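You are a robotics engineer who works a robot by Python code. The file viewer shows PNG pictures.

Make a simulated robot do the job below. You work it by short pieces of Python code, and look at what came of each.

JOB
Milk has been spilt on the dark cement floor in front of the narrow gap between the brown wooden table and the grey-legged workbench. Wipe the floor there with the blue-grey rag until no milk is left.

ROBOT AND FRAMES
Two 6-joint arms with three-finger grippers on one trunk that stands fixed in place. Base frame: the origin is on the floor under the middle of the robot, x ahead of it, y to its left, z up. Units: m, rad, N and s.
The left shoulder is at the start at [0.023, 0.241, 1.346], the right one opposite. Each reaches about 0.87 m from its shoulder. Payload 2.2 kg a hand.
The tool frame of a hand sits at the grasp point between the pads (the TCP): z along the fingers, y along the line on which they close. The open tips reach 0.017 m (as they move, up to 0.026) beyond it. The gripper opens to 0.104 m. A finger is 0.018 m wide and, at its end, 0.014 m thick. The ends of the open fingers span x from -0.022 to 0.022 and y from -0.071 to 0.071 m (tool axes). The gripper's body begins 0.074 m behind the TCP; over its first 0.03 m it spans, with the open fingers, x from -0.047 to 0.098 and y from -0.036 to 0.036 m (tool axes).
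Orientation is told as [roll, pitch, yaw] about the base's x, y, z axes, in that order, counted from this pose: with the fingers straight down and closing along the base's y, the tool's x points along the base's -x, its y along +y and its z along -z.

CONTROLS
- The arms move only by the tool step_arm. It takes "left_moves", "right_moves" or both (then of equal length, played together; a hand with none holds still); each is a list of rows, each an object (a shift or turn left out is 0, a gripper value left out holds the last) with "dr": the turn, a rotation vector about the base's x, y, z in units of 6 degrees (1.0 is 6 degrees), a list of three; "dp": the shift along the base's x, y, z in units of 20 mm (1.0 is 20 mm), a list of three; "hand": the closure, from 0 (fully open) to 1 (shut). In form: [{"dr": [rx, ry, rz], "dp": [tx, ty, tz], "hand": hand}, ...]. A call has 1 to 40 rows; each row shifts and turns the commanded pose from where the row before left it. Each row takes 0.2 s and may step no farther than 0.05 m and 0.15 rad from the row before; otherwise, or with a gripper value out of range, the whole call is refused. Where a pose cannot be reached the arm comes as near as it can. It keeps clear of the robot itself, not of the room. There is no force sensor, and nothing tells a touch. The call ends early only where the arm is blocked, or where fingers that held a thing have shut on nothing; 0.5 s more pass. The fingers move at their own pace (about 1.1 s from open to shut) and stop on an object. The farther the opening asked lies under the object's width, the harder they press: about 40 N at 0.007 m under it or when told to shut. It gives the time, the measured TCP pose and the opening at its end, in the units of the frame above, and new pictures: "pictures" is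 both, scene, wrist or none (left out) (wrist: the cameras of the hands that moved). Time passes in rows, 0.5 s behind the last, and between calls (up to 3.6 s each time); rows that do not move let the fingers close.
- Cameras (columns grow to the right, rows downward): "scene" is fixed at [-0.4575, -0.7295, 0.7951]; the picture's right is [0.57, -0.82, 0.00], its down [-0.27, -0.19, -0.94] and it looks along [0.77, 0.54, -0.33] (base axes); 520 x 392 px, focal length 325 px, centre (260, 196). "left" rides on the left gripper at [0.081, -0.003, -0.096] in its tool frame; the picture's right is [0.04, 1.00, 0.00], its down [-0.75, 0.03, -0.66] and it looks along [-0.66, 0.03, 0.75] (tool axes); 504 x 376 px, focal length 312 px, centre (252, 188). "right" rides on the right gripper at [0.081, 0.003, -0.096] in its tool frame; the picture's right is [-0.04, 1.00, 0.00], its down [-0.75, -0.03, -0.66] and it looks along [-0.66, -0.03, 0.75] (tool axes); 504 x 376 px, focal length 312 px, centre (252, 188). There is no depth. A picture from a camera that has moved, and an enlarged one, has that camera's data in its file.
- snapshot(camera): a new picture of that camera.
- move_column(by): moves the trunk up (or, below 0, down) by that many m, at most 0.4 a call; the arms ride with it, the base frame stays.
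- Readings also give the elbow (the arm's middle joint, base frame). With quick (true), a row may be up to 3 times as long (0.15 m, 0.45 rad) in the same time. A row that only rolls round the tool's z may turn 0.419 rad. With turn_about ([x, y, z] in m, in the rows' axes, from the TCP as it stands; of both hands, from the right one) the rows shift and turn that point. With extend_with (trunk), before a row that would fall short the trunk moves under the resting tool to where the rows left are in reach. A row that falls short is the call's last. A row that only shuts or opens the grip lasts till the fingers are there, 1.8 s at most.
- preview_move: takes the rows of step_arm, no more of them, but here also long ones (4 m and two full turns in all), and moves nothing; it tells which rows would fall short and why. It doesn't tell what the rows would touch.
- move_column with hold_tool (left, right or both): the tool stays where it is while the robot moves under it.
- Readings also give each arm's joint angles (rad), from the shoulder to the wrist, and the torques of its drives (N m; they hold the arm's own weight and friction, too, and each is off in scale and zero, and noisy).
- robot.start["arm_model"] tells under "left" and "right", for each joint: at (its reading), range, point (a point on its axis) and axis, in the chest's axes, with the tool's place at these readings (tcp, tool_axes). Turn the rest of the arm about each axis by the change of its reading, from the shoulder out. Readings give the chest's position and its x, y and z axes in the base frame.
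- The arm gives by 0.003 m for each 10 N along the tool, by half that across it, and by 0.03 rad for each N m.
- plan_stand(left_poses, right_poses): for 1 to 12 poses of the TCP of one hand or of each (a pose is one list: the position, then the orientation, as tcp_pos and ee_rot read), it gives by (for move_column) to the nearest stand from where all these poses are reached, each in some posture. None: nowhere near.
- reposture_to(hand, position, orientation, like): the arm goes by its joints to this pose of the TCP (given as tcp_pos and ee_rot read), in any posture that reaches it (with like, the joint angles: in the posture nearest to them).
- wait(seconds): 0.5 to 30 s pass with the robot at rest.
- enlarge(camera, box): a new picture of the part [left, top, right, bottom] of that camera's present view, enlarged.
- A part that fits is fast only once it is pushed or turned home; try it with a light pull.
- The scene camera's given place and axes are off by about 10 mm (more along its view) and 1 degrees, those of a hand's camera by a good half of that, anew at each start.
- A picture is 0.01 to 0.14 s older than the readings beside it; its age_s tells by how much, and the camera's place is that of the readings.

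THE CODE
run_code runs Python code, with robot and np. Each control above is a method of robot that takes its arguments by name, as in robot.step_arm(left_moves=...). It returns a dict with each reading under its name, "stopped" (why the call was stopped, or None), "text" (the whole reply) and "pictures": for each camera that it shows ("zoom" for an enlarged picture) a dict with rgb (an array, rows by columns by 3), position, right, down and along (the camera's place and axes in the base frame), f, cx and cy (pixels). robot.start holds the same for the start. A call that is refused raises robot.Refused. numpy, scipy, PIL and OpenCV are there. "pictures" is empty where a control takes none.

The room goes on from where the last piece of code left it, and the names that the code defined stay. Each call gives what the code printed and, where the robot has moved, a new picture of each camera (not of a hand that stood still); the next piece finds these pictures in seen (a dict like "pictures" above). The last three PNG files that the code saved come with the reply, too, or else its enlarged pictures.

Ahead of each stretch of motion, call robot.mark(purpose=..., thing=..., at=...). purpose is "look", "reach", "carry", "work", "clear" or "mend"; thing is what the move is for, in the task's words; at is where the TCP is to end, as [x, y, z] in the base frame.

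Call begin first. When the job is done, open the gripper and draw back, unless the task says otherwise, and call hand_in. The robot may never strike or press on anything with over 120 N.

Request:
begin()

```text
The code runs in /workdir/runs/start0.
time_s: 0.0
left_tcp_pos: [0.5015, 0.2407, 0.9408]
left_ee_rot: [0.002, -0.002, 0.001]
left_width: 0.1041
left_joint angles: [0.463, 0.0, 0.0, 1.545, 0.0, -1.995, 0.0]
left_joint torques: [15.9, 2.07, -1.06, 6.42, -0.17, -0.16, 0.27]
left_elbow: [0.2, 0.2406, 1.0501]
right_tcp_pos: [0.2643, -0.3684, 0.8781]
right_ee_rot: [-0.001, 0.001, 0.0]
right_width: 0.1042
right_joint angles: [-0.347, 0.689, 0.0, 2.128, 0.641, -1.655, 0.344]
right_joint torques: [4.28, 8.03, -0.02, 6.55, 0.11, -0.03, -0.02]
right_elbow: [-0.0396, -0.4589, 1.0877]
trunk travel left (down, up): [-0.539, 0.203]
chest position: [0.0029, -0.0001, 1.3473]
chest axes: [[0.9999, 0.0002, -0.0121], [-0.0002, 1.0, 0.0001], [0.0121, -0.0001, 0.9999]]
at 0 s; pictures: scene, right, left
```

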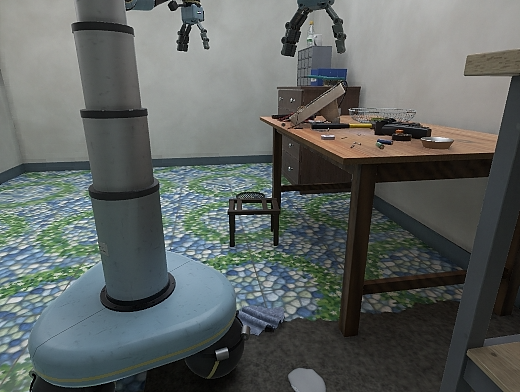

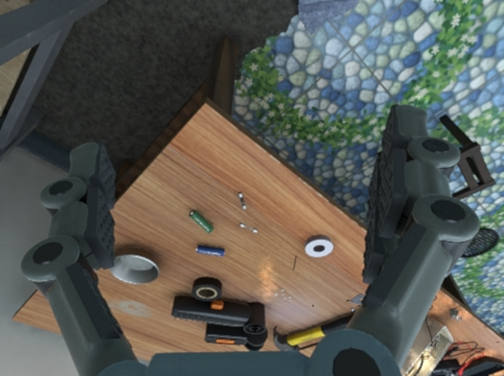

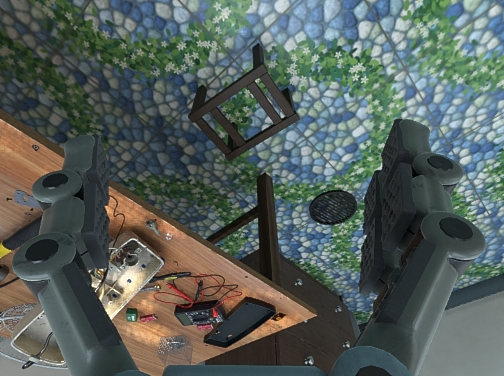

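```python
import json
from PIL import Image
s=robot.start
print(s.keys())
print(s['text'])
for k in s:
    if k not in('pictures','text'): print(k, s[k])
for c,p in s['pictures'].items():
    print(c,{k:v for k,v in p.items() if k!='rgb'})
z=robot.enlarge(camera='scene',box=[190,262,400,392])
print({k:v for k,v in z['pictures']['zoom'].items() if k!='rgb'}, z['pictures']['zoom']['rgb'].shape)
z2=robot.enlarge(camera='scene',box=[220,290,307,355])
z3=robot.enlarge(camera='right',box=[220,0,420,150])
```

```text
dict_keys(['stopped', 'text', 'time_s', 'left_tcp_pos', 'left_ee_rot', 'left_width', 'left_joint angles', 'left_joint torques', 'left_elbow', 'right_tcp_pos', 'right_ee_rot', 'right_width', 'right_joint angles', 'right_joint torques', 'right_elbow', 'trunk travel left (down, up)', 'chest position', 'chest axes', 'pictures', 'arm_model'])
time_s: 0.0
left_tcp_pos: [0.5015, 0.2407, 0.9408]
left_ee_rot: [0.002, -0.002, 0.001]
left_width: 0.1041
left_joint angles: [0.463, 0.0, 0.0, 1.545, 0.0, -1.995, 0.0]
left_joint torques: [15.9, 2.07, -1.06, 6.42, -0.17, -0.16, 0.27]
left_elbow: [0.2, 0.2406, 1.0501]
right_tcp_pos: [0.2643, -0.3684, 0.8781]
right_ee_rot: [-0.001, 0.001, 0.0]
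right_width: 0.1042
right_joint angles: [-0.347, 0.689, 0.0, 2.128, 0.641, -1.655, 0.344]
right_joint torques: [4.28, 8.03, -0.02, 6.55, 0.11, -0.03, -0.02]
right_elbow: [-0.0396, -0.4589, 1.0877]
trunk travel left (down, up): [-0.539, 0.203]
chest position: [0.0029, -0.0001, 1.3473]
chest axes: [[0.9999, 0.0002, -0.0121], [-0.0002, 1.0, 0.0001], [0.0121, -0.0001, 0.9999]]
stopped None
time_s 0.0
left_tcp_pos [0.5015, 0.2407, 0.9408]
left_ee_rot [0.002, -0.002, 0.001]
left_width 0.1041
left_joint angles [0.463, 0.0, 0.0, 1.545, 0.0, -1.995, 0.0]
left_joint torques [15.9, 2.07, -1.06, 6.42, -0.17, -0.16, 0.27]
left_elbow [0.2, 0.2406, 1.0501]
right_tcp_pos [0.2643, -0.3684, 0.8781]
right_ee_rot [-0.001, 0.001, 0.0]
right_width 0.1042
right_joint angles [-0.347, 0.689, 0.0, 2.128, 0.641, -1.655, 0.344]
right_joint torques [4.28, 8.03, -0.02, 6.55, 0.11, -0.03, -0.02]
right_elbow [-0.0396, -0.4589, 1.0877]
trunk travel left (down, up) [-0.539, 0.203]
chest position [0.0029, -0.0001, 1.3473]
chest axes [[0.9999, 0.0002, -0.0121], [-0.0002, 1.0, 0.0001], [0.0121, -0.0001, 0.9999]]
arm_model {'left': {'at': [0.46181, -0.00052, 0.0, 1.54549, -0.0007, -1.99526, -0.0007], 'range': [[-1.15192, 2.96706], [-0.40143, 2.56563], [0.0, 0.0], [0.03491, 2.51327], [-2.86234, 2.86234], [-2.00713, 2.00713], [-3.00197, 3.00197]], 'point': [[0.0196, 0.1703, 0.0002], [0.0196, 0.2413, 0.0002], [0.0655, 0.2413, -0.0919], [0.1998, 0.2411, -0.2934], [0.3046, 0.2411, -0.2781], [0.4998, 0.2411, -0.187], [0.5005, 0.2411, -0.242]], 'axis': [[0.0, -1.0, 0.0001], [0.8952, 0.0, 0.4458], [0.0, 0.0, 0.0], [-0.0002, -1.0, 0.0005], [-0.9062, 0.0, -0.4229], [0.0001, -1.0, -0.0001], [-0.0121, -0.0001, 0.9999]], 'slides': [False, False, False, False, False, False, False], 'tcp': [0.5024, 0.2411, -0.3992], 'tool_axes':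 [[-0.9999, 0.0005, -0.0121], [0.0005, 1.0, 0.0001], [0.0121, 0.0001, -0.9999]]}, 'right': {'at': [-0.34697, 0.68871, 0.0, 2.12773, 0.64001, -1.6551, 0.34331], 'range': [[-1.15192, 2.96706], [-0.40143, 2.56563], [0.0, 0.0], [0.03491, 2.51327], [-2.86234, 2.86234], [-2.00713, 2.00713], [-3.00197, 3.00197]], 'point': [[0.0196, -0.1701, 0.0003], [0.0196, -0.2411, 0.0003], [-0.0074, -0.3065, -0.0745], [-0.0418, -0.4592, -0.2593], [0.0616, -0.4416, -0.2738], [0.2634, -0.3692, -0.2533], [0.2641, -0.3692, -0.3082]], 'axis': [[0.0, -1.0, 0.0001], [-0.9405, 0.0, 0.3398], [0.0, 0.0, 0.0], [0.2159, -0.772, 0.5978], [0.937, 0.336, 0.0954], [0.3371, -0.9415, 0.0041], [0.012, -0.0001, -0.9999]], 'slides': [False, False, False, False, False, False, False], 'tcp': [0.2659, -0.3692, -0.4654], 'tool_axes': [[-0.9999, -0.0005, -0.012], [-0.0005, 1.0, -0.0001], [0.012, -0.0001, -0.9999]]}}
scene {'position': array([-0.4575, -0.7295,  0.7951]), 'right': array([ 0.5715, -0.8206,  0.    ]), 'down': array([-0.272 , -0.1895, -0.9435]), 'along': array([ 0.7742,  0.5392, -0.3315]), 'f': 325.4, 'cx': 260.0, 'cy': 196.0, 'age_s': 0.038}
right {'position': array([ 0.1829, -0.3654,  0.9743]), 'right': array([0.0391, 0.9992, 0.0014]), 'down': array([ 0.7537, -0.0304,  0.6566]), 'along': array([ 0.6561, -0.0246, -0.7543]), 'f': 312.2, 'cx': 252.0, 'cy': 188.0, 'age_s': 0.03}
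left {'position': array([0.4208, 0.2385, 1.0384]), 'right': array([-4.040e-02,  9.992e-01,  1.000e-04]), 'down': array([0.7539, 0.0303, 0.6562]), 'along': array([ 0.6557,  0.0266, -0.7546]), 'f': 312.2, 'cx': 252.0, 'cy': 188.0, 'age_s': 0.016}
{'position': array([-0.4575, -0.7295,  0.7951]), 'right': array([ 0.5715, -0.8206,  0.    ]), 'down': array([-0.272 , -0.1895, -0.9435]), 'along': array([ 0.7742,  0.5392, -0.3315]), 'f': 805.8, 'cx': 173.3, 'cy': -93.3, 'age_s': 0.038} (392, 520, 3)
at 0 s; pictures: 002_zoom.png, 003_zoom.png, 004_zoom.png
```

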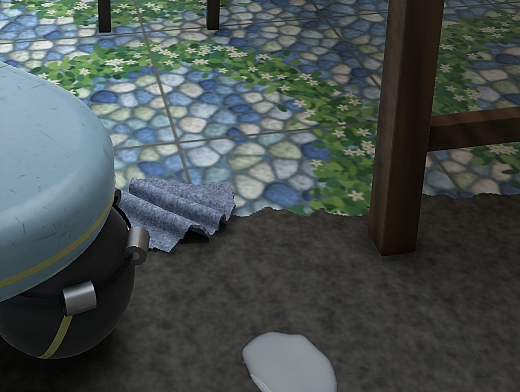

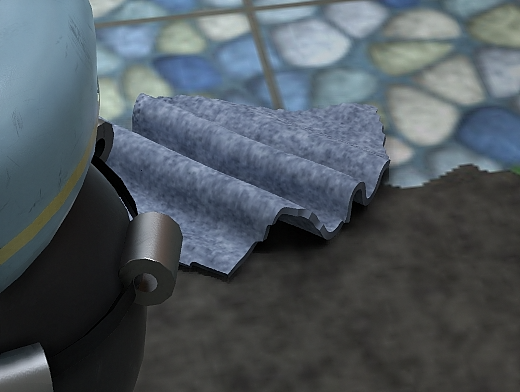

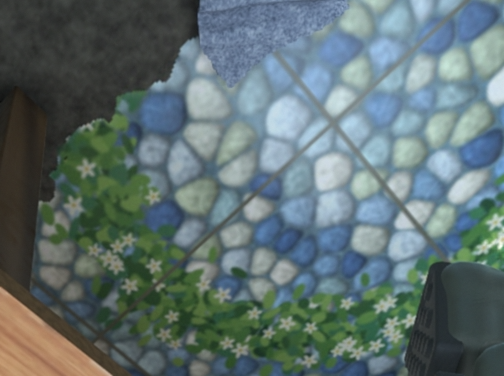

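```python
def ray(p,u,v):
    d=p['along']+p['right']*(u-p['cx'])/p['f']+p['down']*(v-p['cy'])/p['f']
    return p['position'],d/np.linalg.norm(d)
def hit(p,u,v,z=0.):
    o,d=ray(p,u,v); t=(z-o[2])/d[2]; return o+t*d
def proj(p,X):
    d=np.array(X)-p['position']; zz=d@p['along']
    return np.array([p['cx']+p['f']*(d@p['right'])/zz,p['cy']+p['f']*(d@p['down'])/zz])
def tri(*obs):
    A=np.zeros((3,3));b=np.zeros(3)
    for p,u,v in obs:
        o,d=ray(p,u,v);M=np.eye(3)-np.outer(d,d);A+=M;b+=M@o
    X=np.linalg.solve(A,b)
    return X,[np.round(proj(p,X)-[u,v],1) for p,u,v in obs]
np.set_printoptions(precision=3,suppress=True)
S=s['pictures']['scene'];R0=s['pictures']['right'];L0=s['pictures']['left']
Z=z['pictures']['zoom'];Z2=z2['pictures']['zoom'];Z3=z3['pictures']['zoom']
print('milk',[hit(Z,*q) for q in [(243,349),(270,332),(305,336),(335,370),(335,391),(260,391)]])
print('rag',[hit(Z2,*q) for q in [(137,97),(378,108),(388,168),(328,238),(228,279),(180,266)]])
print('rag R',[hit(Z3,*q) for q in [(232,88),(199,35),(200,0),(345,10)]])
print('leg',[hit(Z,*q) for q in [(369,235),(381,256),(415,251)]])
print('table corner',tri((S,345,158),(R0,208,99)))
print('table corner2',tri((S,260,117),(L0,317,316)))
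print('wheel',hit(S,214,378))
a=robot.enlarge(camera='scene',box=[380,270,520,392])
b=robot.enlarge(camera='scene',box=[0,220,260,392])
c=robot.enlarge(camera='right',box=[0,0,252,188])
```

```text
milk [array([ 0.174, -0.389, -0.   ]), array([ 0.213, -0.403,  0.   ]), array([ 0.231, -0.44 ,  0.   ]), array([ 0.209, -0.488,  0.   ]), array([ 0.184, -0.499,  0.   ]), array([ 0.137, -0.431,  0.   ])]
rag [array([ 0.34 , -0.096,  0.   ]), array([ 0.418, -0.226,  0.   ]), array([ 0.374, -0.259,  0.   ]), array([ 0.304, -0.26 ,  0.   ]), array([ 0.246, -0.232,  0.   ]), array([ 0.239, -0.204,  0.   ])]
rag R [array([ 0.45, -0.2 ,  0.  ]), array([ 0.393, -0.242,  0.   ]), array([ 0.359, -0.242,  0.   ]), array([ 0.375, -0.084,  0.   ])]
leg [array([ 0.433, -0.438,  0.   ]), array([ 0.405, -0.466,  0.   ]), array([ 0.44, -0.5 ,  0.  ])]
table corner (array([ 0.356, -0.43 ,  0.605]), [array([-1.4,  0.4]), array([-2.5,  1.6])])
table corner2 (array([1.278, 0.469, 0.592]), [array([ 1.4, -1.3]), array([ 2.3, -3.6])])
wheel [ 0.043 -0.221  0.   ]
at 0 s; pictures: 005_zoom.png, 006_zoom.png, 007_zoom.png
```

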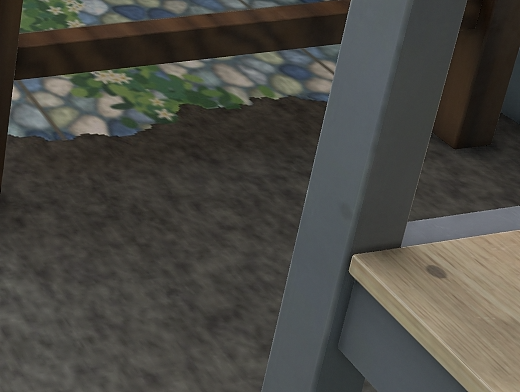

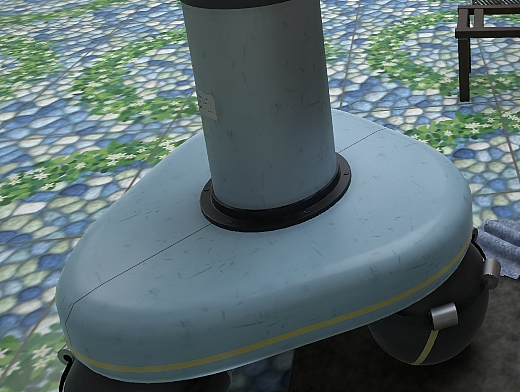

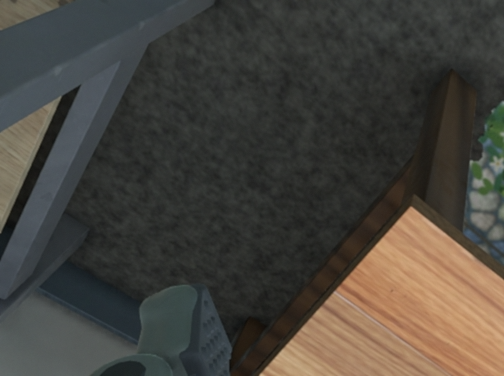

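```python
for zz in (0.2,0.22,0.24,0.26,0.28): print(zz,proj(S,[0,0,zz]))
print('base outline z=.2',[hit(S,*q,z=0.2) for q in [(236,305),(232,325),(215,342),(180,357),(130,372),(80,384),(40,378)]])
print('bench leg',hit(R0,107,0), hit(R0,75,20),hit(R0,44,112))
print('stool',tri((S,229,211),(L0,188,118)),tri((S,280,210),(L0,228,160)),tri((S,277,198),(L0,300,118)))
print('stool feet',hit(S,232,246),hit(S,276,245),hit(L0,257,45),hit(L0,203,88))
for zz in (0.02,0.03):
  print('ridges',zz,[hit(Z2,*q,z=zz) for q in [(112,125),(300,208),(140,95),(358,183),(182,96),(388,160)]])
# bench leg vertical plane in scene
for q in [(440,392),(515,76),(466,55),(466,75),(466,350)]:
    o,d=ray(S,*q); print(q,[ (o+d*(x-o[0])/d[0]) for x in (0.2,0.25,0.3,0.35)])
for P in ([0.32,-0.18,0.012,0,0,-np.pi/2],[0.32,-0.18,0.012,0,0,np.pi/2],[0.18,-0.45,0.025,0,0,0],[0.2,-0.55,0.025,0,0,0]):
    try: print(P,robot.plan_stand(right_poses=[P])['text'])
    except Exception as e: print(e)
```

```text
0.2 [143.878 298.907]
0.22 [143.058 293.089]
0.24 [142.225 287.189]
0.26 [141.381 281.204]
0.28 [140.525 275.132]
base outline z=.2 [array([ 0.132, -0.237,  0.2  ]), array([ 0.063, -0.279,  0.2  ]), array([-0.006, -0.282,  0.2  ]), array([-0.085, -0.247,  0.2  ]), array([-0.176, -0.189,  0.2  ]), array([-0.253, -0.13 ,  0.2  ]), array([-0.294, -0.045,  0.2  ])]
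bench leg [ 0.339 -0.764  0.   ] [ 0.384 -0.871  0.   ] [ 0.658 -1.093  0.   ]
stool (array([0.725, 0.155, 0.271]), [array([ 20.7, -14. ]), array([ 25.3, -41.1])]) (array([1.097, 0.189, 0.084]), [array([ 2.7, -1.5]), array([ 3.3, -3.7])]) (array([0.982, 0.309, 0.141]), [array([-22.1,   3. ]), array([-33.7,  21.1])])
stool feet [0.683 0.24  0.   ] [0.821 0.06  0.   ] [0.726 0.267 0.   ] [0.873 0.088 0.   ]
ridges 0.02 [array([ 0.291, -0.115,  0.02 ]), array([ 0.296, -0.247,  0.02 ]), array([ 0.323, -0.112,  0.02 ]), array([ 0.332, -0.263,  0.02 ]), array([ 0.337, -0.134,  0.02 ]), array([ 0.359, -0.267,  0.02 ])]
ridges 0.03 [array([ 0.281, -0.123,  0.03 ]), array([ 0.286, -0.253,  0.03 ]), array([ 0.313, -0.12 ,  0.03 ]), array([ 0.322, -0.269,  0.03 ]), array([ 0.326, -0.141,  0.03 ]), array([ 0.349, -0.273,  0.03 ])]
(440, 392) [array([ 0.2  , -0.75 ,  0.157]), array([ 0.25 , -0.752,  0.108]), array([ 0.3  , -0.753,  0.059]), array([ 0.35 , -0.755,  0.011])]
(515, 76) [array([ 0.2  , -0.746,  0.803]), array([ 0.25 , -0.748,  0.804]), array([ 0.3  , -0.749,  0.805]), array([ 0.35 , -0.75 ,  0.805])]
(466, 55) [array([ 0.2  , -0.676,  0.836]), array([ 0.25 , -0.672,  0.839]), array([ 0.3  , -0.668,  0.842]), array([ 0.35 , -0.664,  0.845])]
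(466, 75) [array([ 0.2  , -0.682,  0.805]), array([ 0.25 , -0.678,  0.806]), array([ 0.3  , -0.674,  0.807]), array([ 0.35 , -0.671,  0.808])]
(466, 350) [array([ 0.2  , -0.775,  0.287]), array([ 0.25 , -0.779,  0.249]), array([ 0.3  , -0.782,  0.21 ]), array([ 0.35 , -0.786,  0.171])]
[0.32, -0.18, 0.012, 0, 0, -1.5707963267948966] by: None
[0.32, -0.18, 0.012, 0, 0, 1.5707963267948966] by: None
[0.18, -0.45, 0.025, 0, 0, 0] by: None
[0.2, -0.55, 0.025, 0, 0, 0] by: None
at 0 s; pictures: scene
```

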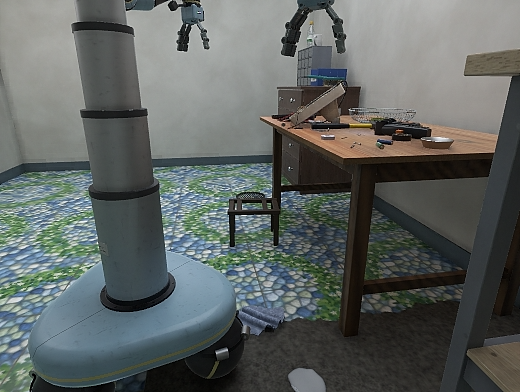

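```python
from scipy.spatial.transform import Rotation as Rot
for zz in (0.4,0.3,0.2,0.15,0.1,0.06,0.04):
    print(zz,[robot.plan_stand(right_poses=[P])['text'] for P in ([0.32,-0.18,zz,0,0,-np.pi/2],[0.18,-0.45,zz,0,0,0])])
r=robot.preview_move(right_moves=[{'dp':list((np.array([0.18,-0.45,0.025+0.539])-s['right_tcp_pos'])/0.02)}]);print(r['text'])
r=robot.preview_move(right_moves=[{'dp':list((np.array([0.32,-0.18,0.012+0.539])-s['right_tcp_pos'])/0.02),'dr':[0,0,-15]}]);print(r['text'])
r=robot.preview_move(right_moves=[{'dp':list((np.array([0.18,-0.45,0.025])-s['right_tcp_pos'])/0.02)}]);print(r['text'])
```

```text
0.4 ['by: -0.2', 'by: -0.3']
0.3 ['by: -0.3', 'by: -0.4']
0.2 ['by: -0.4', 'by: -0.5']
0.15 ['by: -0.4', 'by: -0.5']
0.1 ['by: -0.5', 'by: -0.5']
0.06 ['by: -0.5', 'by: -0.5']
0.04 ['by: -0.5', 'by: -0.5']
every row is in reach
every row is in reach
right hand would fall short: row 1 (row 1: the arm is stretched; short by 0.506 m and 0.0 rad; the last pose is in reach with the trunk moved by -0.5 m; with extend_with the robot looks for a place from which the rows are in reach)
at 0 s; pictures: scene
```

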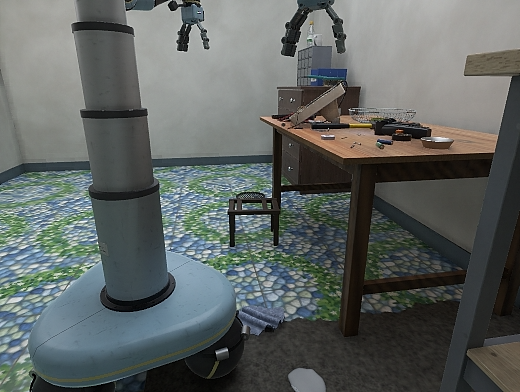

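```python
R_HOME=np.diag([-1.,1.,-1.])
def Rtool(rpy): return Rot.from_euler('xyz',rpy).as_matrix()@R_HOME
def rows_to(p0,rpy0,p1,rpy1,n=None,hand=None,vmax=0.04,wmax=0.14):
    p0=np.array(p0);p1=np.array(p1)
    rv=(Rot.from_euler('xyz',rpy1)*Rot.from_euler('xyz',rpy0).inv()).as_rotvec()
    if n is None: n=int(np.ceil(max(np.linalg.norm(p1-p0)/vmax,np.linalg.norm(rv)/wmax)))+2
    w=np.ones(n)
    if n>=4: w[0]=w[-1]=0.35;w[1]=w[-2]=0.75
    w/=w.sum()
    rows=[{'dp':[float(x) for x in (p1-p0)*k/0.02],'dr':[float(x) for x in rv*k/np.radians(6)]} for k in w]
    if hand is not None: rows[0]['hand']=hand
    return rows
def show(r):
    print('stopped',r['stopped'])
    for k in ('time_s','right_tcp_pos','right_ee_rot','right_width','right_joint angles','right_joint torques','right_elbow','left_tcp_pos','chest position','trunk travel left (down, up)'): print(k,r.get(k))
    print('chest x',r['chest axes'][0])
rows=rows_to(s['right_tcp_pos'],s['right_ee_rot'],[0.315,-0.165,0.80],[0,0,np.radians(-86)])
pv=robot.preview_move(right_moves=rows)['text'];print(len(rows),pv)
if 'every row' in pv:
    robot.mark(purpose='reach',thing='blue-grey rag',at=[0.32,-0.18,0.02])
    r=robot.step_arm(right_moves=rows,pictures='wrist');show(r);R1=r['pictures']['right']
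    r=robot.move_column(by=-0.4);show(r)
```

```text
13 right hand would fall short: row 11, 12, 13 (row 11: the arm would meet the robot's body; short by 0.017 m and 0.105 rad; the last pose is in reach with the trunk moved by 0.2 m; with extend_with the robot looks for a place from which the rows are in reach)
at 0 s; pictures: scene
```

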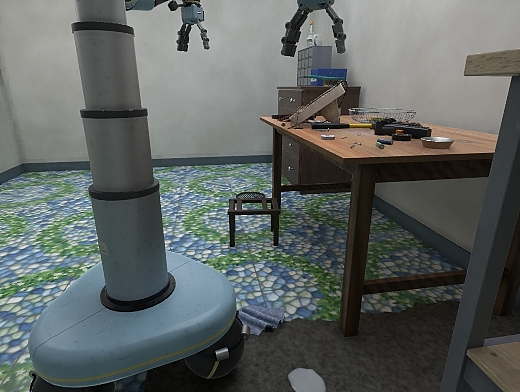

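```python
for y in (-0.175,-0.185,-0.195,-0.21):
    A=[0.315,y,0.80];B=[0.315,min(y,-0.18) if y>-0.2 else -0.185,0.555]
    ya=[0,0,np.radians(-86)]
    rows=rows_to(s['right_tcp_pos'],s['right_ee_rot'],A,ya)+rows_to(A,ya,B,ya)
    print(y,len(rows),robot.preview_move(right_moves=rows)['text'])
```

```text
-0.175 22 right hand would fall short: row 11, 12, 13 (row 11: the arm would meet the robot's body; short by 0.006 m and 0.035 rad; another posture of the arm reaches the last pose; with extend_with the robot looks for a place from which the rows are in reach)
-0.185 22 right hand would fall short: row 12, 13 (row 12: the arm would meet the robot's body; short by 0.008 m and 0.07 rad; another posture of the arm reaches the last pose; with extend_with the robot looks for a place from which the rows are in reach)
-0.195 22 every row is in reach
-0.21 22 every row is in reach
at 0 s; pictures: scene
```

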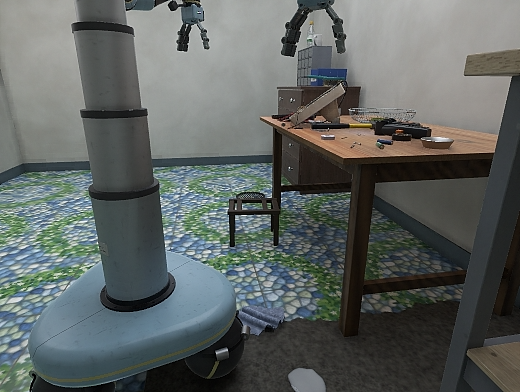

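```python
def ori(yaw,lx=0,ly=0):
    return (Rot.from_rotvec(np.radians([lx,ly,0]))*Rot.from_euler('z',yaw,degrees=True)).as_euler('xyz')
rows=rows_to(s['right_tcp_pos'],s['right_ee_rot'],[0.31,-0.175,0.80],ori(-86,14))
pv=robot.preview_move(right_moves=rows)['text'];print(len(rows),pv)
if 'every row' in pv:
    robot.mark(purpose='reach',thing='blue-grey rag',at=[0.32,-0.18,0.02])
    r=robot.step_arm(right_moves=rows,pictures='wrist');show(r);R1=r['pictures']['right']
    Image.fromarray(R1['rgb']).save('R1.png')
    if r['stopped'] is None:
        r=robot.move_column(by=-0.4);show(r)
```

```text
13 every row is in reach
stopped None
time_s 3.1
right_tcp_pos [0.3101, -0.176, 0.7989]
right_ee_rot [0.012, 0.243, -1.503]
right_width 0.1042
right_joint angles [-0.168, -0.051, 0.0, 1.85, 0.195, -1.676, 1.515]
right_joint torques [5.92, -1.51, 0.01, 8.39, 0.47, -0.01, -0.05]
right_elbow [-0.0095, -0.2225, 1.0035]
left_tcp_pos [0.5018, 0.2407, 0.9404]
chest position [0.0029, 0.0, 1.3473]
trunk travel left (down, up) [-0.539, 0.203]
chest x [0.9999, 0.0, -0.0121]
stopped None
time_s 8.6
right_tcp_pos [0.3106, -0.1759, 0.3995]
right_ee_rot [0.013, 0.242, -1.499]
right_width 0.1042
right_joint angles [-0.098, -0.061, 0.0, 2.03, 0.187, -1.653, 1.494]
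right_joint torques [3.07, -1.42, 0.0, 7.95, 0.44, 0.03, -0.01]
right_elbow [-0.0083, -0.2216, 0.6128]
left_tcp_pos [0.4554, 0.2412, 0.4406]
chest position [0.0734, -0.0, 0.9483]
trunk travel left (down, up) [-0.139, 0.603]
chest x [0.9595, 0.0, -0.2816]
at 9 s; pictures: scene, right, left, R1.png
```

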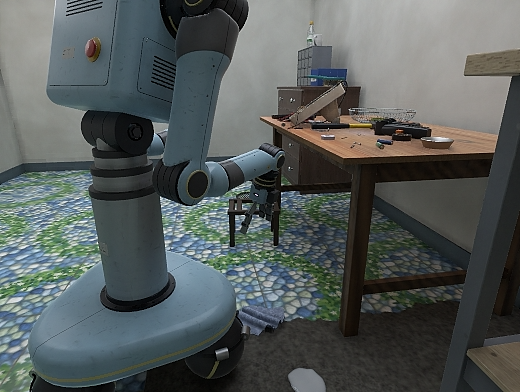

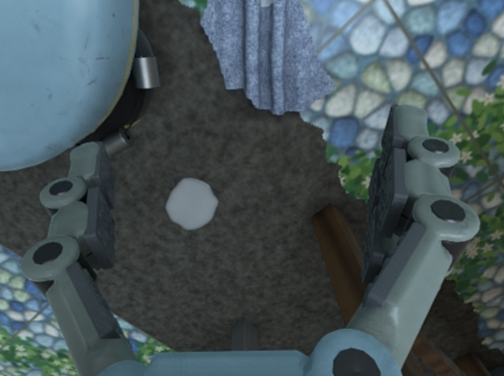

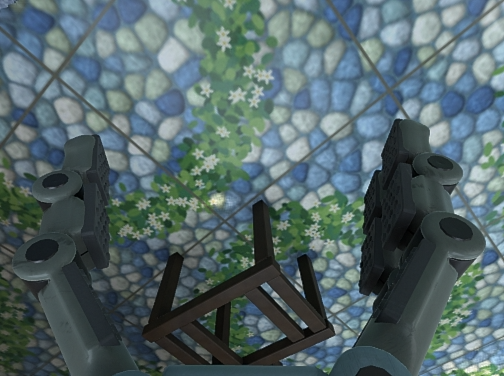

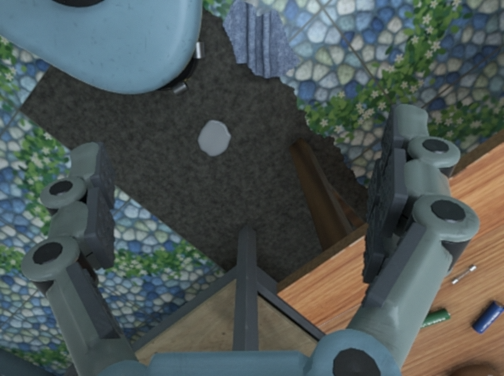

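```python
print(r['text'])
R2=seen['right'];L2=seen['left'];S2=seen['scene']
e1=robot.enlarge(camera='right',box=[180,0,356,131])['pictures']['zoom']
e2=robot.enlarge(camera='right',box=[122,150,262,255])['pictures']['zoom']
print('milk R2',[hit(R2,*q) for q in [(166,203),(192,178),(218,201),(191,230),(192,203)]])
print('milk R1',[hit(R1,*q) for q in [(198,138),(214,120),(231,136),(213,156),(214,138)]])
print('milk tri',tri((R1,214.5,138),(R2,192,203),(S,307,383)))
print('leg',hit(R2,313,218),hit(R2,329,206))
print('bench leg',hit(R2,243,318))
print('rag R1',[hit(R1,*q) for q in [(224,22),(238,0),(277,12),(298,62),(270,78),(240,66)]])
```

```text
time_s: 8.6
left_tcp_pos: [0.4554, 0.2412, 0.4406]
left_ee_rot: [0.0, 0.223, 0.001]
left_width: 0.1041
left_joint angles: [0.471, -0.002, 0.0, 1.597, -0.002, -2.007, 0.0]
left_joint torques: [11.36, 1.52, -0.83, 6.46, -0.15, -0.49, 0.21]
left_elbow: [0.1831, 0.2415, 0.6099]
right_tcp_pos: [0.3106, -0.1759, 0.3995]
right_ee_rot: [0.013, 0.242, -1.499]
right_width: 0.1042
right_joint angles: [-0.098, -0.061, 0.0, 2.03, 0.187, -1.653, 1.494]
right_joint torques: [3.07, -1.42, 0.0, 7.95, 0.44, 0.03, -0.01]
right_elbow: [-0.0083, -0.2216, 0.6128]
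trunk travel left (down, up): [-0.139, 0.603]
chest position: [0.0734, -0.0, 0.9483]
chest axes: [[0.9595, 0.0, -0.2816], [0.0, 1.0, 0.0], [0.2816, 0.0, 0.9595]]
the left hand was carried 0.046 m aside
milk R2 [array([ 0.157, -0.419,  0.   ]), array([ 0.209, -0.365,  0.   ]), array([ 0.255, -0.412,  0.   ]), array([ 0.201, -0.479,  0.   ]), array([ 0.206, -0.418,  0.   ])]
milk R1 [array([ 0.156, -0.42 ,  0.   ]), array([ 0.206, -0.364,  0.   ]), array([ 0.256, -0.411,  0.   ]), array([ 0.199, -0.477,  0.   ]), array([ 0.204, -0.419,  0.   ])]
milk tri (array([ 0.202, -0.433, -0.029]), [array([-0.1,  1.3]), array([ 0.9, -0.9]), array([-1., -0.])])
leg [ 0.439 -0.445  0.   ] [ 0.466 -0.417  0.   ]
bench leg [ 0.307 -0.725  0.   ]
rag R1 [array([ 0.239, -0.107,  0.   ]), array([ 0.275, -0.058,  0.   ]), array([ 0.374, -0.081,  0.   ]), array([ 0.439, -0.198,  0.   ]), array([ 0.365, -0.242,  0.   ]), array([ 0.281, -0.212,  0.   ])]
at 9 s; pictures: 042_zoom.png, 043_zoom.png
```

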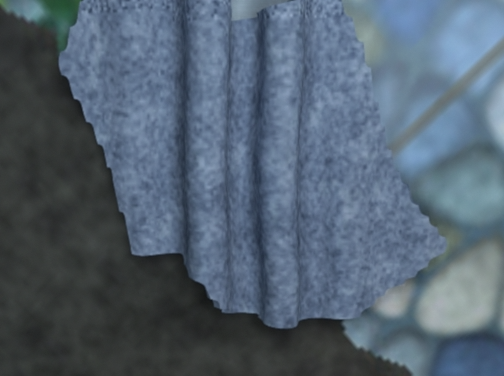

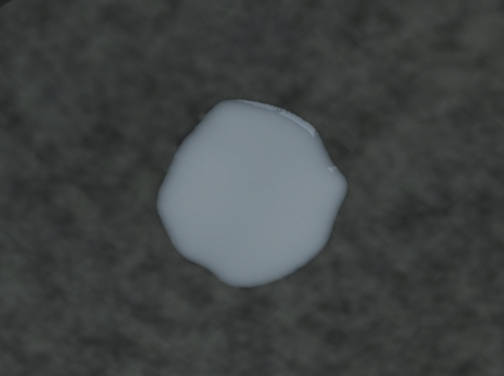

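```python
for zz in (0.02,):
    print('ridge1',hit(e1,207,5,zz),hit(e1,208,150,zz),hit(e1,208,295,zz))
    print('ridge2',hit(e1,281,5,zz),hit(e1,280,160,zz),hit(e1,281,326,zz))
print('outline',[hit(e1,*q,0.003) for q in [(59,62),(132,254),(183,253),(447,240),(358,317),(345,5),(243,20),(243,312)]])
AM=s['arm_model']
def fk(side,q,cp,ca):
    m=AM[side];Rm=np.eye(3);t=np.zeros(3);pts=[]
    for i in range(7):
        a=np.array(m['axis'][i]);p=np.array(m['point'][i])
        pts.append(Rm@p+t)
        if np.linalg.norm(a)<.5: continue
        Ri=Rot.from_rotvec(a/np.linalg.norm(a)*(q[i]-m['at'][i])).as_matrix()
        t=Rm@(p-Ri@p)+t;Rm=Rm@Ri
    C=np.array(ca).T
    return C@(Rm@np.array(m['tcp'])+t)+cp, C@Rm@np.array(m['tool_axes']).T,[C@p+cp for p in pts]
from scipy.optimize import least_squares
def ik(side,p,rpy,q0,cp,ca):
    idx=[0,1,3,4,5,6];Rt=Rtool(rpy)
    def f(x):
        q=np.zeros(7);q[idx]=x;P,Rr,_=fk(side,q,cp,ca)
        return np.r_[P-p,0.2*Rot.from_matrix(Rr@Rt.T).as_rotvec()]
    o=least_squares(f,np.array(q0)[idx]);q=np.zeros(7);q[idx]=o.x
    return q,round(float(np.linalg.norm(o.fun)),4),fk(side,q,cp,ca)[2][3]
def chest(th):
    th=np.radians(th);return np.array([0.2616*np.sin(th),0,0.697+0.2616*np.cos(th)]),[[np.cos(th),0,-np.sin(th)],[0,1,0],[np.sin(th),0,np.cos(th)]]
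print(fk('right',r['right_joint angles'],np.array(r['chest position']),r['chest axes'])[0])
for th in (50,55,60,65):
    cp,ca=chest(th);print('th',th,'by',cp[2]-0.9483)
    print(' L',ik('left',[0.54,0.24,0.47+cp[2]-0.9483],[0,-0.2,0],r['left_joint angles'],cp,ca))
    for P,o in (([0.325,-0.16,0.015],ori(-86)),([0.325,-0.16,0.15],ori(-86)),([0.2,-0.42,0.02],ori(0)),([0.2,-0.50,0.02],ori(0)),([0.1,-0.45,0.02],ori(0)),([0.2,-0.42,0.15],ori(0))):
        print(' R',P,ik('right',P,o,[0.6,0,0,1.0,0.1,-0.6,1.0],cp,ca))
```

```text
ridge1 [ 0.31  -0.089  0.02 ] [ 0.313 -0.152  0.02 ] [ 0.315 -0.224  0.02 ]
ridge2 [ 0.345 -0.087  0.02 ] [ 0.349 -0.155  0.02 ] [ 0.356 -0.24   0.02 ]
outline [array([ 0.237, -0.114,  0.003]), array([ 0.272, -0.207,  0.003]), array([ 0.301, -0.205,  0.003]), array([ 0.445, -0.194,  0.003]), array([ 0.401, -0.238,  0.003]), array([ 0.378, -0.085,  0.003]), array([ 0.328, -0.093,  0.003]), array([ 0.335, -0.237,  0.003])]
[ 0.31  -0.176  0.402]
th 50 by -0.0831467613060014
 L (array([ 0.723, -0.006,  0.   ,  2.098, -0.006, -1.748, -0.003]), 0.0, array([0.192, 0.239, 0.506]))
 R [0.325, -0.16, 0.015] (array([ 0.696, -0.136,  0.   ,  0.73 , -0.25 , -0.567,  1.689]), 0.0, array([ 0.184, -0.195,  0.51 ]))
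 R [0.325, -0.16, 0.15] (array([ 0.33 , -0.221,  0.   ,  1.584, -0.219, -1.041,  1.498]), 0.0, array([ 0.067, -0.166,  0.548]))
 R [0.2, -0.42, 0.02] (array([ 0.518,  0.297,  0.   ,  0.666,  0.774, -0.404, -0.626]), 0.0, array([ 0.128, -0.342,  0.532]))
 R [0.2, -0.5, 0.02] (array([ 0.755,  0.394,  0.   ,  0.184,  1.424, -0.383, -1.365]), 0.007, array([ 0.207, -0.373,  0.532]))
 R [0.1, -0.45, 0.02] (array([ 0.557,  0.324,  0.   ,  0.264,  1.778, -0.314, -1.685]), 0.0, array([ 0.141, -0.35 ,  0.531]))
 R [0.2, -0.42, 0.15] (array([ 0.06 ,  0.478,  0.   ,  1.523,  0.503, -0.716, -0.034]), 0.0, array([ 0.013, -0.399,  0.619]))
th 55 by -0.10125240425056636
 L (array([ 0.773, -0.006,  0.   ,  2.135, -0.006, -1.748, -0.004]), 0.0, array([0.192, 0.239, 0.488]))
 R [0.325, -0.16, 0.015] (array([ 0.673, -0.146,  0.   ,  0.929, -0.232, -0.653,  1.645]), 0.0, array([ 0.159, -0.191,  0.497]))
 R [0.325, -0.16, 0.15] (array([ 0.354, -0.241,  0.   ,  1.68 , -0.226, -1.071,  1.471]), 0.0, array([ 0.061, -0.159,  0.54 ]))
 R [0.2, -0.42, 0.02] (array([ 0.487,  0.317,  0.   ,  0.857,  0.683, -0.456, -0.483]), 0.0, array([ 0.104, -0.348,  0.527]))
 R [0.2, -0.5, 0.02] (array([ 0.64 ,  0.422,  0.   ,  0.527,  1.17 , -0.436, -0.994]), 0.0, array([ 0.156, -0.382,  0.524]))
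 R [0.1, -0.45, 0.02] (array([ 0.435,  0.345,  0.   ,  0.626,  1.333, -0.306, -1.144]), 0.0, array([ 0.09 , -0.357,  0.536]))
 R [0.2, -0.42, 0.15] (array([ 0.07 ,  0.516,  0.   ,  1.606,  0.496, -0.712,  0.026]), 0.0, array([ 0.013, -0.41 ,  0.619]))
th 60 by -0.12050000000000005
 L (array([ 0.829, -0.007,  0.   ,  2.165, -0.006, -1.747, -0.004]), 0.0, array([0.192, 0.239, 0.469]))
 R [0.325, -0.16, 0.015] (array([ 0.669, -0.157,  0.   ,  1.091, -0.222, -0.721,  1.611]), 0.0, array([ 0.14 , -0.187,  0.485]))
 R [0.325, -0.16, 0.15] (array([ 0.381, -0.265,  0.   ,  1.774, -0.233, -1.102,  1.441]), 0.0, array([ 0.056, -0.151,  0.532]))
 R [0.2, -0.42, 0.02] (array([ 0.474,  0.34 ,  0.   ,  1.012,  0.63 , -0.496, -0.381]), 0.0, array([ 0.087, -0.355,  0.522]))
 R [0.2, -0.5, 0.02] (array([ 0.58 ,  0.452,  0.   ,  0.764,  1.035, -0.471, -0.769]), 0.0, array([ 0.125, -0.391,  0.521]))
 R [0.1, -0.45, 0.02] (array([ 0.4  ,  0.366,  0.   ,  0.813,  1.152, -0.318, -0.905]), 0.0, array([ 0.068, -0.364,  0.537]))
 R [0.2, -0.42, 0.15] (array([ 0.08 ,  0.561,  0.   ,  1.688,  0.485, -0.705,  0.096]), 0.0, array([ 0.015, -0.424,  0.621]))
th 65 by -0.14074306272863313
 L (array([ 0.889, -0.007,  0.   ,  2.191, -0.006, -1.745, -0.004]), 0.0, array([0.192, 0.239, 0.45 ]))
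 R [0.325, -0.16, 0.015] (array([ 0.678, -0.171,  0.   ,  1.232, -0.218, -0.782,  1.581]), 0.0, array([ 0.124, -0.183,  0.473]))
 R [0.325, -0.16, 0.15] (array([ 0.411, -0.293,  0.   ,  1.866, -0.242, -1.133,  1.408]), 0.0, array([ 0.051, -0.142,  0.523]))
 R [0.2, -0.42, 0.02] (array([ 0.472,  0.365,  0.   ,  1.147,  0.592, -0.53 , -0.295]), 0.0, array([ 0.073, -0.364,  0.518]))
 R [0.2, -0.5, 0.02] (array([ 0.554,  0.485,  0.   ,  0.936,  0.964, -0.495, -0.622]), 0.0, array([ 0.105, -0.401,  0.519]))
 R [0.1, -0.45, 0.02] (array([ 0.385,  0.39 ,  0.   ,  0.964,  1.029, -0.331, -0.731]), 0.0, array([ 0.052, -0.372,  0.537]))
 R [0.2, -0.42, 0.15] (array([ 0.089,  0.613,  0.   ,  1.768,  0.468, -0.696,  0.177]), 0.0, array([ 0.018, -0.439,  0.623]))
at 9 s; pictures: none, as the robot has not moved
```

```python
rr=rows_to(r['right_tcp_pos'],r['right_ee_rot'],[0.328,-0.168,0.245],ori(-87,13),n=6,hand=0.15)
rl=rows_to(r['left_tcp_pos'],r['left_ee_rot'],[0.535,0.241,0.46],[0,-0.17,0],n=6)
pv=robot.preview_move(right_moves=rr,left_moves=rl)['text'];print(pv)
if 'every row' in pv:
    robot.mark(purpose='reach',thing='blue-grey rag',at=[0.331,-0.16,0.022])
    r=robot.step_arm(right_moves=rr,left_moves=rl,pictures='wrist');show(r);R3=r['pictures']['right']
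    Image.fromarray(R3['rgb']).save('R3.png')
    if r['stopped'] is None:
        r=robot.move_column(by=-0.115);print(r['text'])
```

```text
every row is in reach
stopped None
time_s 10.3
right_tcp_pos [0.324, -0.1677, 0.2434]
right_ee_rot [0.014, 0.232, -1.517]
right_width 0.0881
right_joint angles [0.059, -0.054, 0.0, 1.396, 0.194, -1.18, 1.431]
right_joint torques [4.14, -2.12, -0.01, 7.38, 0.31, 0.1, 0.03]
right_elbow [0.0434, -0.2222, 0.6021]
left_tcp_pos [0.535, 0.2423, 0.4591]
chest position [0.0733, -0.0, 0.9482]
trunk travel left (down, up) [-0.139, 0.603]
chest x [0.9595, 0.0, -0.2815]
time_s: 12.3
left_tcp_pos: [0.535, 0.2396, 0.3459]
left_ee_rot: [0.0, -0.167, -0.004]
left_width: 0.1041
left_joint angles: [0.531, 0.0, 0.0, 1.815, 0.0, -1.724, -0.003]
left_joint torques: [9.96, 2.23, -0.57, 7.11, -0.18, 0.24, 0.2]
left_elbow: [0.1868, 0.2401, 0.4855]
right_tcp_pos: [0.3265, -0.1677, 0.1298]
right_ee_rot: [0.013, 0.23, -1.516]
right_width: 0.0881
right_joint angles: [0.119, -0.063, 0.0, 1.501, 0.187, -1.176, 1.424]
right_joint torques: [2.85, -1.2, 0.04, 6.95, 0.48, 0.09, -0.03]
right_elbow: [0.0489, -0.2191, 0.4891]
trunk travel left (down, up): [-0.024, 0.718]
chest position: [0.1134, -0.0008, 0.8314]
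chest axes: [[0.8987, 0.0, -0.4385], [0.0, 1.0, 0.0], [0.4385, 0.0, 0.8987]]
at 12 s; pictures: scene, right, left, R3.png
```

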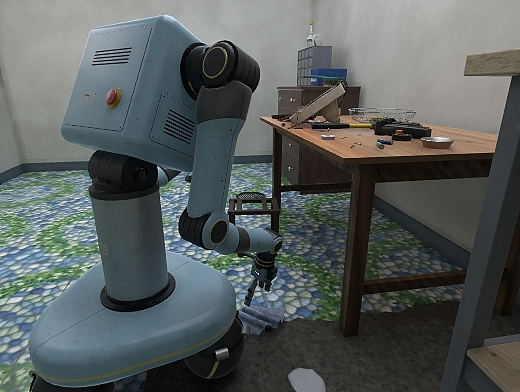

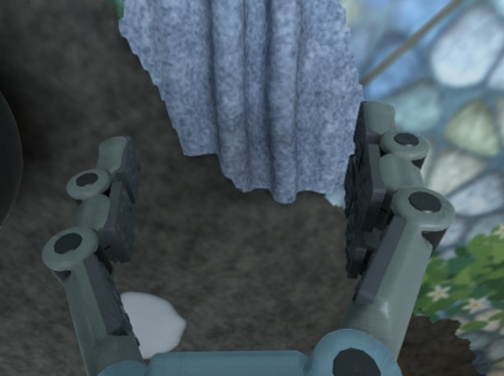

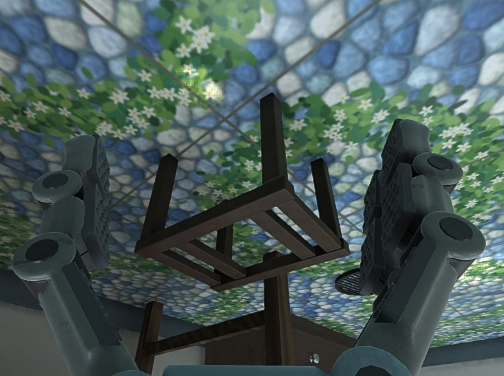

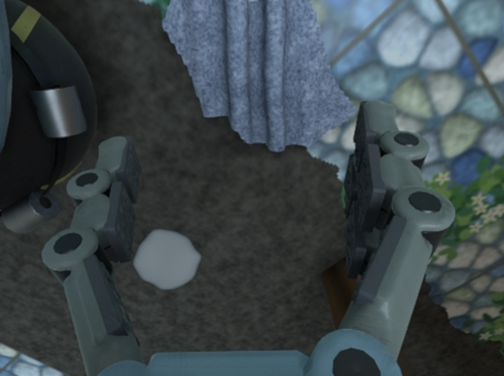

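```python
import cv2
R4=seen['right']
print('corner',tri((R4,184,155),(R3,205,116),(e1,132,254)))
print('ridge2 end',tri((R4,287,203),(R3,277,152),(e1,281,328)))
print('ridge1 end',tri((R4,232,180),(R3,240,137),(e1,208,295)))
print('milk tip',tri((R4,187,325),(R3,201,259),(e2,347,186)))
# plane-sweep height map
xs=np.arange(0.22,0.46,0.001);ys=np.arange(-0.08,-0.26,-0.001)
def ortho(p,xs,ys,zz):
    X,Y=np.meshgrid(xs,ys);D=np.stack([X,Y,np.full_like(X,zz)],-1)-p['position']
    w=D@p['along'];u=p['cx']+p['f']*(D@p['right'])/w;v=p['cy']+p['f']*(D@p['down'])/w
    return cv2.remap(np.ascontiguousarray(p['rgb']),(u-.5).astype(np.float32),(v-.5).astype(np.float32),cv2.INTER_LINEAR)
im=np.vstack([np.hstack([ortho(p,xs,ys,zz) for p in (e1,R3,R4)]) for zz in (0.0,0.02)])
Image.fromarray(im).resize((im.shape[1]*2,im.shape[0]*2)).save('o.png')
for zz in (0.015,0.025):
    print(zz,hit(R4,226,60,zz),hit(R4,284,60,zz))
e=robot.enlarge(camera='scene',box=[200,245,330,343])
Image.fromarray(e['pictures']['zoom']['rgb']).save('sz.png')
```

```text
corner (array([ 0.273, -0.208, -0.002]), [array([ 0.4, -0.1]), array([-1. , -0.1]), array([1.4, 0.3])])
ridge2 end (array([ 0.357, -0.242,  0.019]), [array([-1.8,  0.7]), array([ 0.1, -0.9]), array([2.6, 0.9])])
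ridge1 end (array([ 0.314, -0.228,  0.006]), [array([1.6, 1.3]), array([-0.3, -1.6]), array([-1.6,  1.2])])
milk tip (array([ 0.257, -0.415, -0.   ]), [array([-0.8,  0.7]), array([ 0.1, -1.2]), array([1.4, 2. ])])
0.015 [ 0.311 -0.132  0.015] [ 0.35  -0.131  0.015]
0.025 [ 0.311 -0.131  0.025] [ 0.349 -0.13   0.025]
at 12 s; pictures: o.png, sz.png
```

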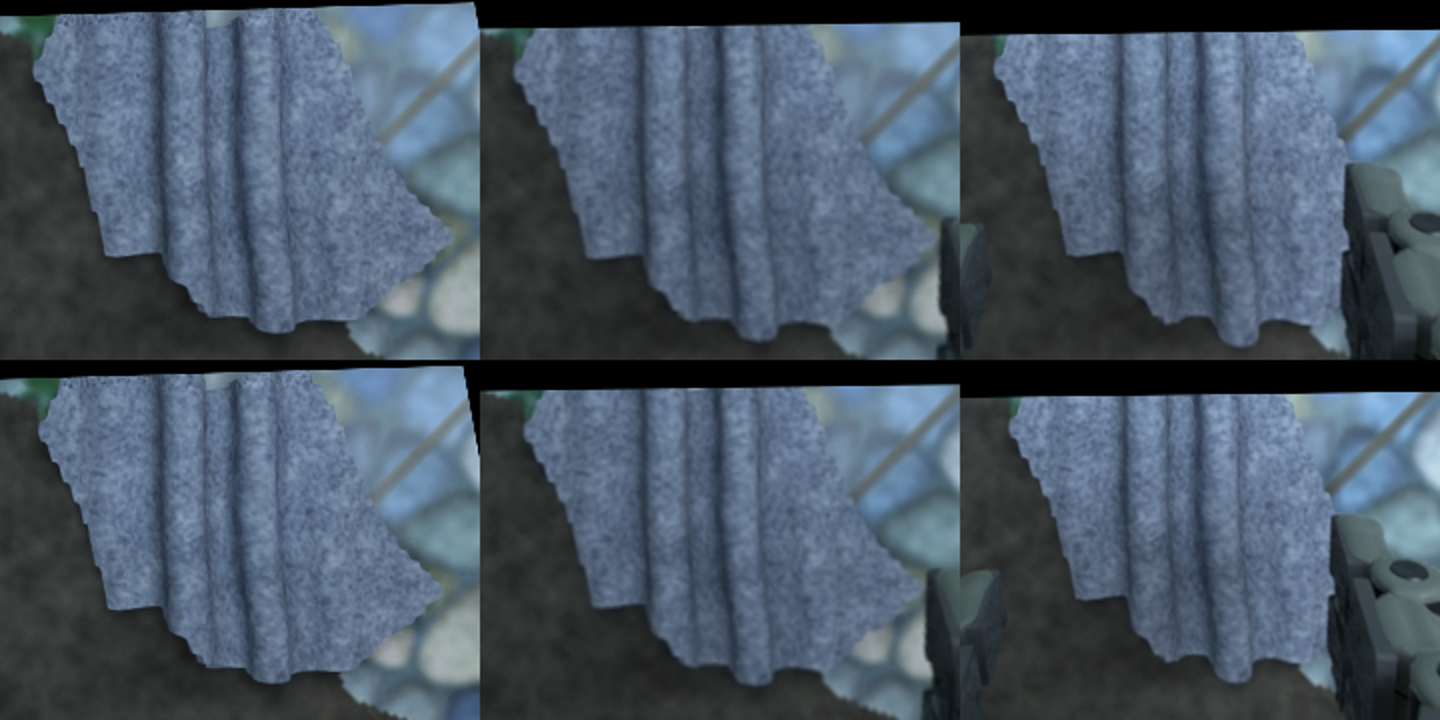

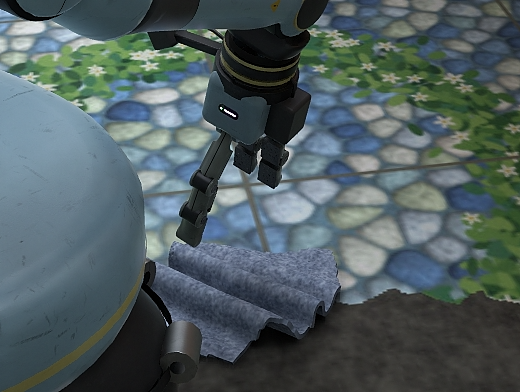

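```python
G=np.array([0.331,-0.158,0.0285]);oG=ori(-87)
rr=rows_to(r['right_tcp_pos'],r['right_ee_rot'],G,oG,n=6,hand=0.22)+[{'dp':[0,0,0]},{'hand':1.0}]
pv=robot.preview_move(right_moves=rr)['text'];print(pv)
if 'every row' in pv:
    robot.mark(purpose='reach',thing='blue-grey rag',at=[float(x) for x in G])
    r=robot.step_arm(right_moves=rr);show(r)
    e=robot.enlarge(camera='scene',box=[200,255,330,353])
```

```text
every row is in reach
stopped None
time_s 16.1
right_tcp_pos [0.3325, -0.1581, 0.0279]
right_ee_rot [0.005, -0.003, -1.518]
right_width 0.0078
right_joint angles [0.342, -0.15, 0.0, 0.909, -0.209, -0.803, 1.648]
right_joint torques [4.55, -3.25, -0.01, 4.88, -0.02, -0.02, -0.03]
right_elbow [0.1232, -0.191, 0.482]
left_tcp_pos [0.534, 0.2415, 0.3445]
chest position [0.1134, -0.0008, 0.8313]
trunk travel left (down, up) [-0.024, 0.718]
chest x [0.8987, 0.0, -0.4386]
at 16 s; pictures: scene, right, 051_zoom.png
```

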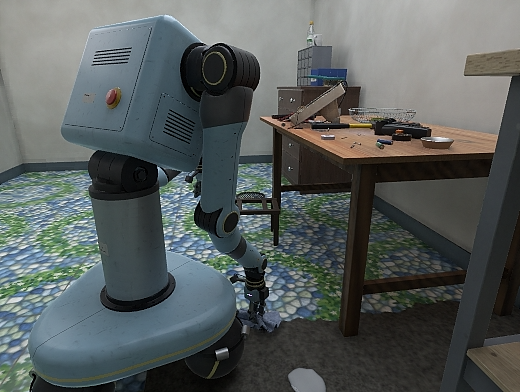

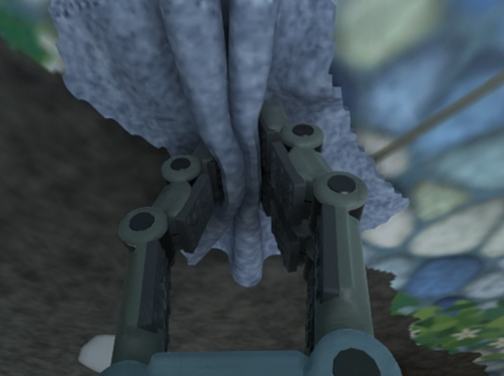

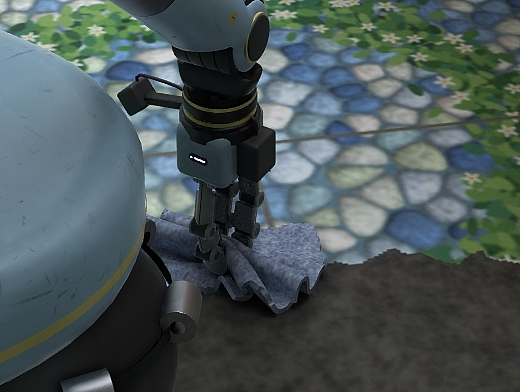

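```python
for zz in (0.16,0.19):
    print(zz,'R2',[hit(R2,*q,zz)[:2] for q in [(139,10),(136,60),(122,105),(95,135),(55,160),(10,170)]])
    print(zz,'R1',[hit(R1,*q,zz)[:2] for q in [(201,10),(197,45),(182,73),(160,88),(130,94),(95,87),(50,65)]])
print('roller',tri((R1,180,88),(R2,114,143),(R3,28,212)),tri((R1,199,50),(R2,147,72),(R3,59,111)))
g=e2['rgb'].astype(float).mean(2);m=(g>100).astype(np.uint8)
cs,_=cv2.findContours(m,cv2.RETR_EXTERNAL,cv2.CHAIN_APPROX_NONE);c=max(cs,key=cv2.contourArea)[:,0]
MILK=np.array([hit(e2,u,v)[:2] for u,v in c]);print(MILK.min(0),MILK.max(0),MILK.mean(0))
xs=np.arange(-0.1,0.55,0.001);ys=np.arange(-0.05,-0.8,-0.001)
Image.fromarray(np.hstack([ortho(R1,xs,ys,0),ortho(R2,xs,ys,0)])).save('o.png')
```

```text
0.16 R2 [array([ 0.199, -0.108]), array([ 0.189, -0.154]), array([ 0.167, -0.201]), array([ 0.13 , -0.237]), array([ 0.076, -0.27 ]), array([ 0.017, -0.284])]
0.16 R1 [array([ 0.203, -0.089]), array([ 0.191, -0.156]), array([ 0.154, -0.215]), array([ 0.101, -0.249]), array([ 0.029, -0.264]), array([-0.05 , -0.251]), array([-0.141, -0.205])]
0.19 R2 [array([ 0.208, -0.109]), array([ 0.2  , -0.151]), array([ 0.179, -0.194]), array([ 0.146, -0.227]), array([ 0.096, -0.257]), array([ 0.042, -0.27 ])]
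0.19 R1 [array([ 0.207, -0.09 ]), array([ 0.196, -0.154]), array([ 0.16 , -0.211]), array([ 0.109, -0.244]), array([ 0.04 , -0.259]), array([-0.035, -0.245]), array([-0.123, -0.202])]
roller (array([ 0.141, -0.253,  0.135]), [array([-0.1,  0.6]), array([ 1.1, -1.1]), array([-1.8,  0.2])]) (array([ 0.192, -0.168,  0.137]), [array([0.2, 0.4]), array([-0.3, -0.4]), array([-0.5, -0.8])])
[ 0.156 -0.478] [ 0.255 -0.366] [ 0.206 -0.42 ]
at 16 s; pictures: o.png
```

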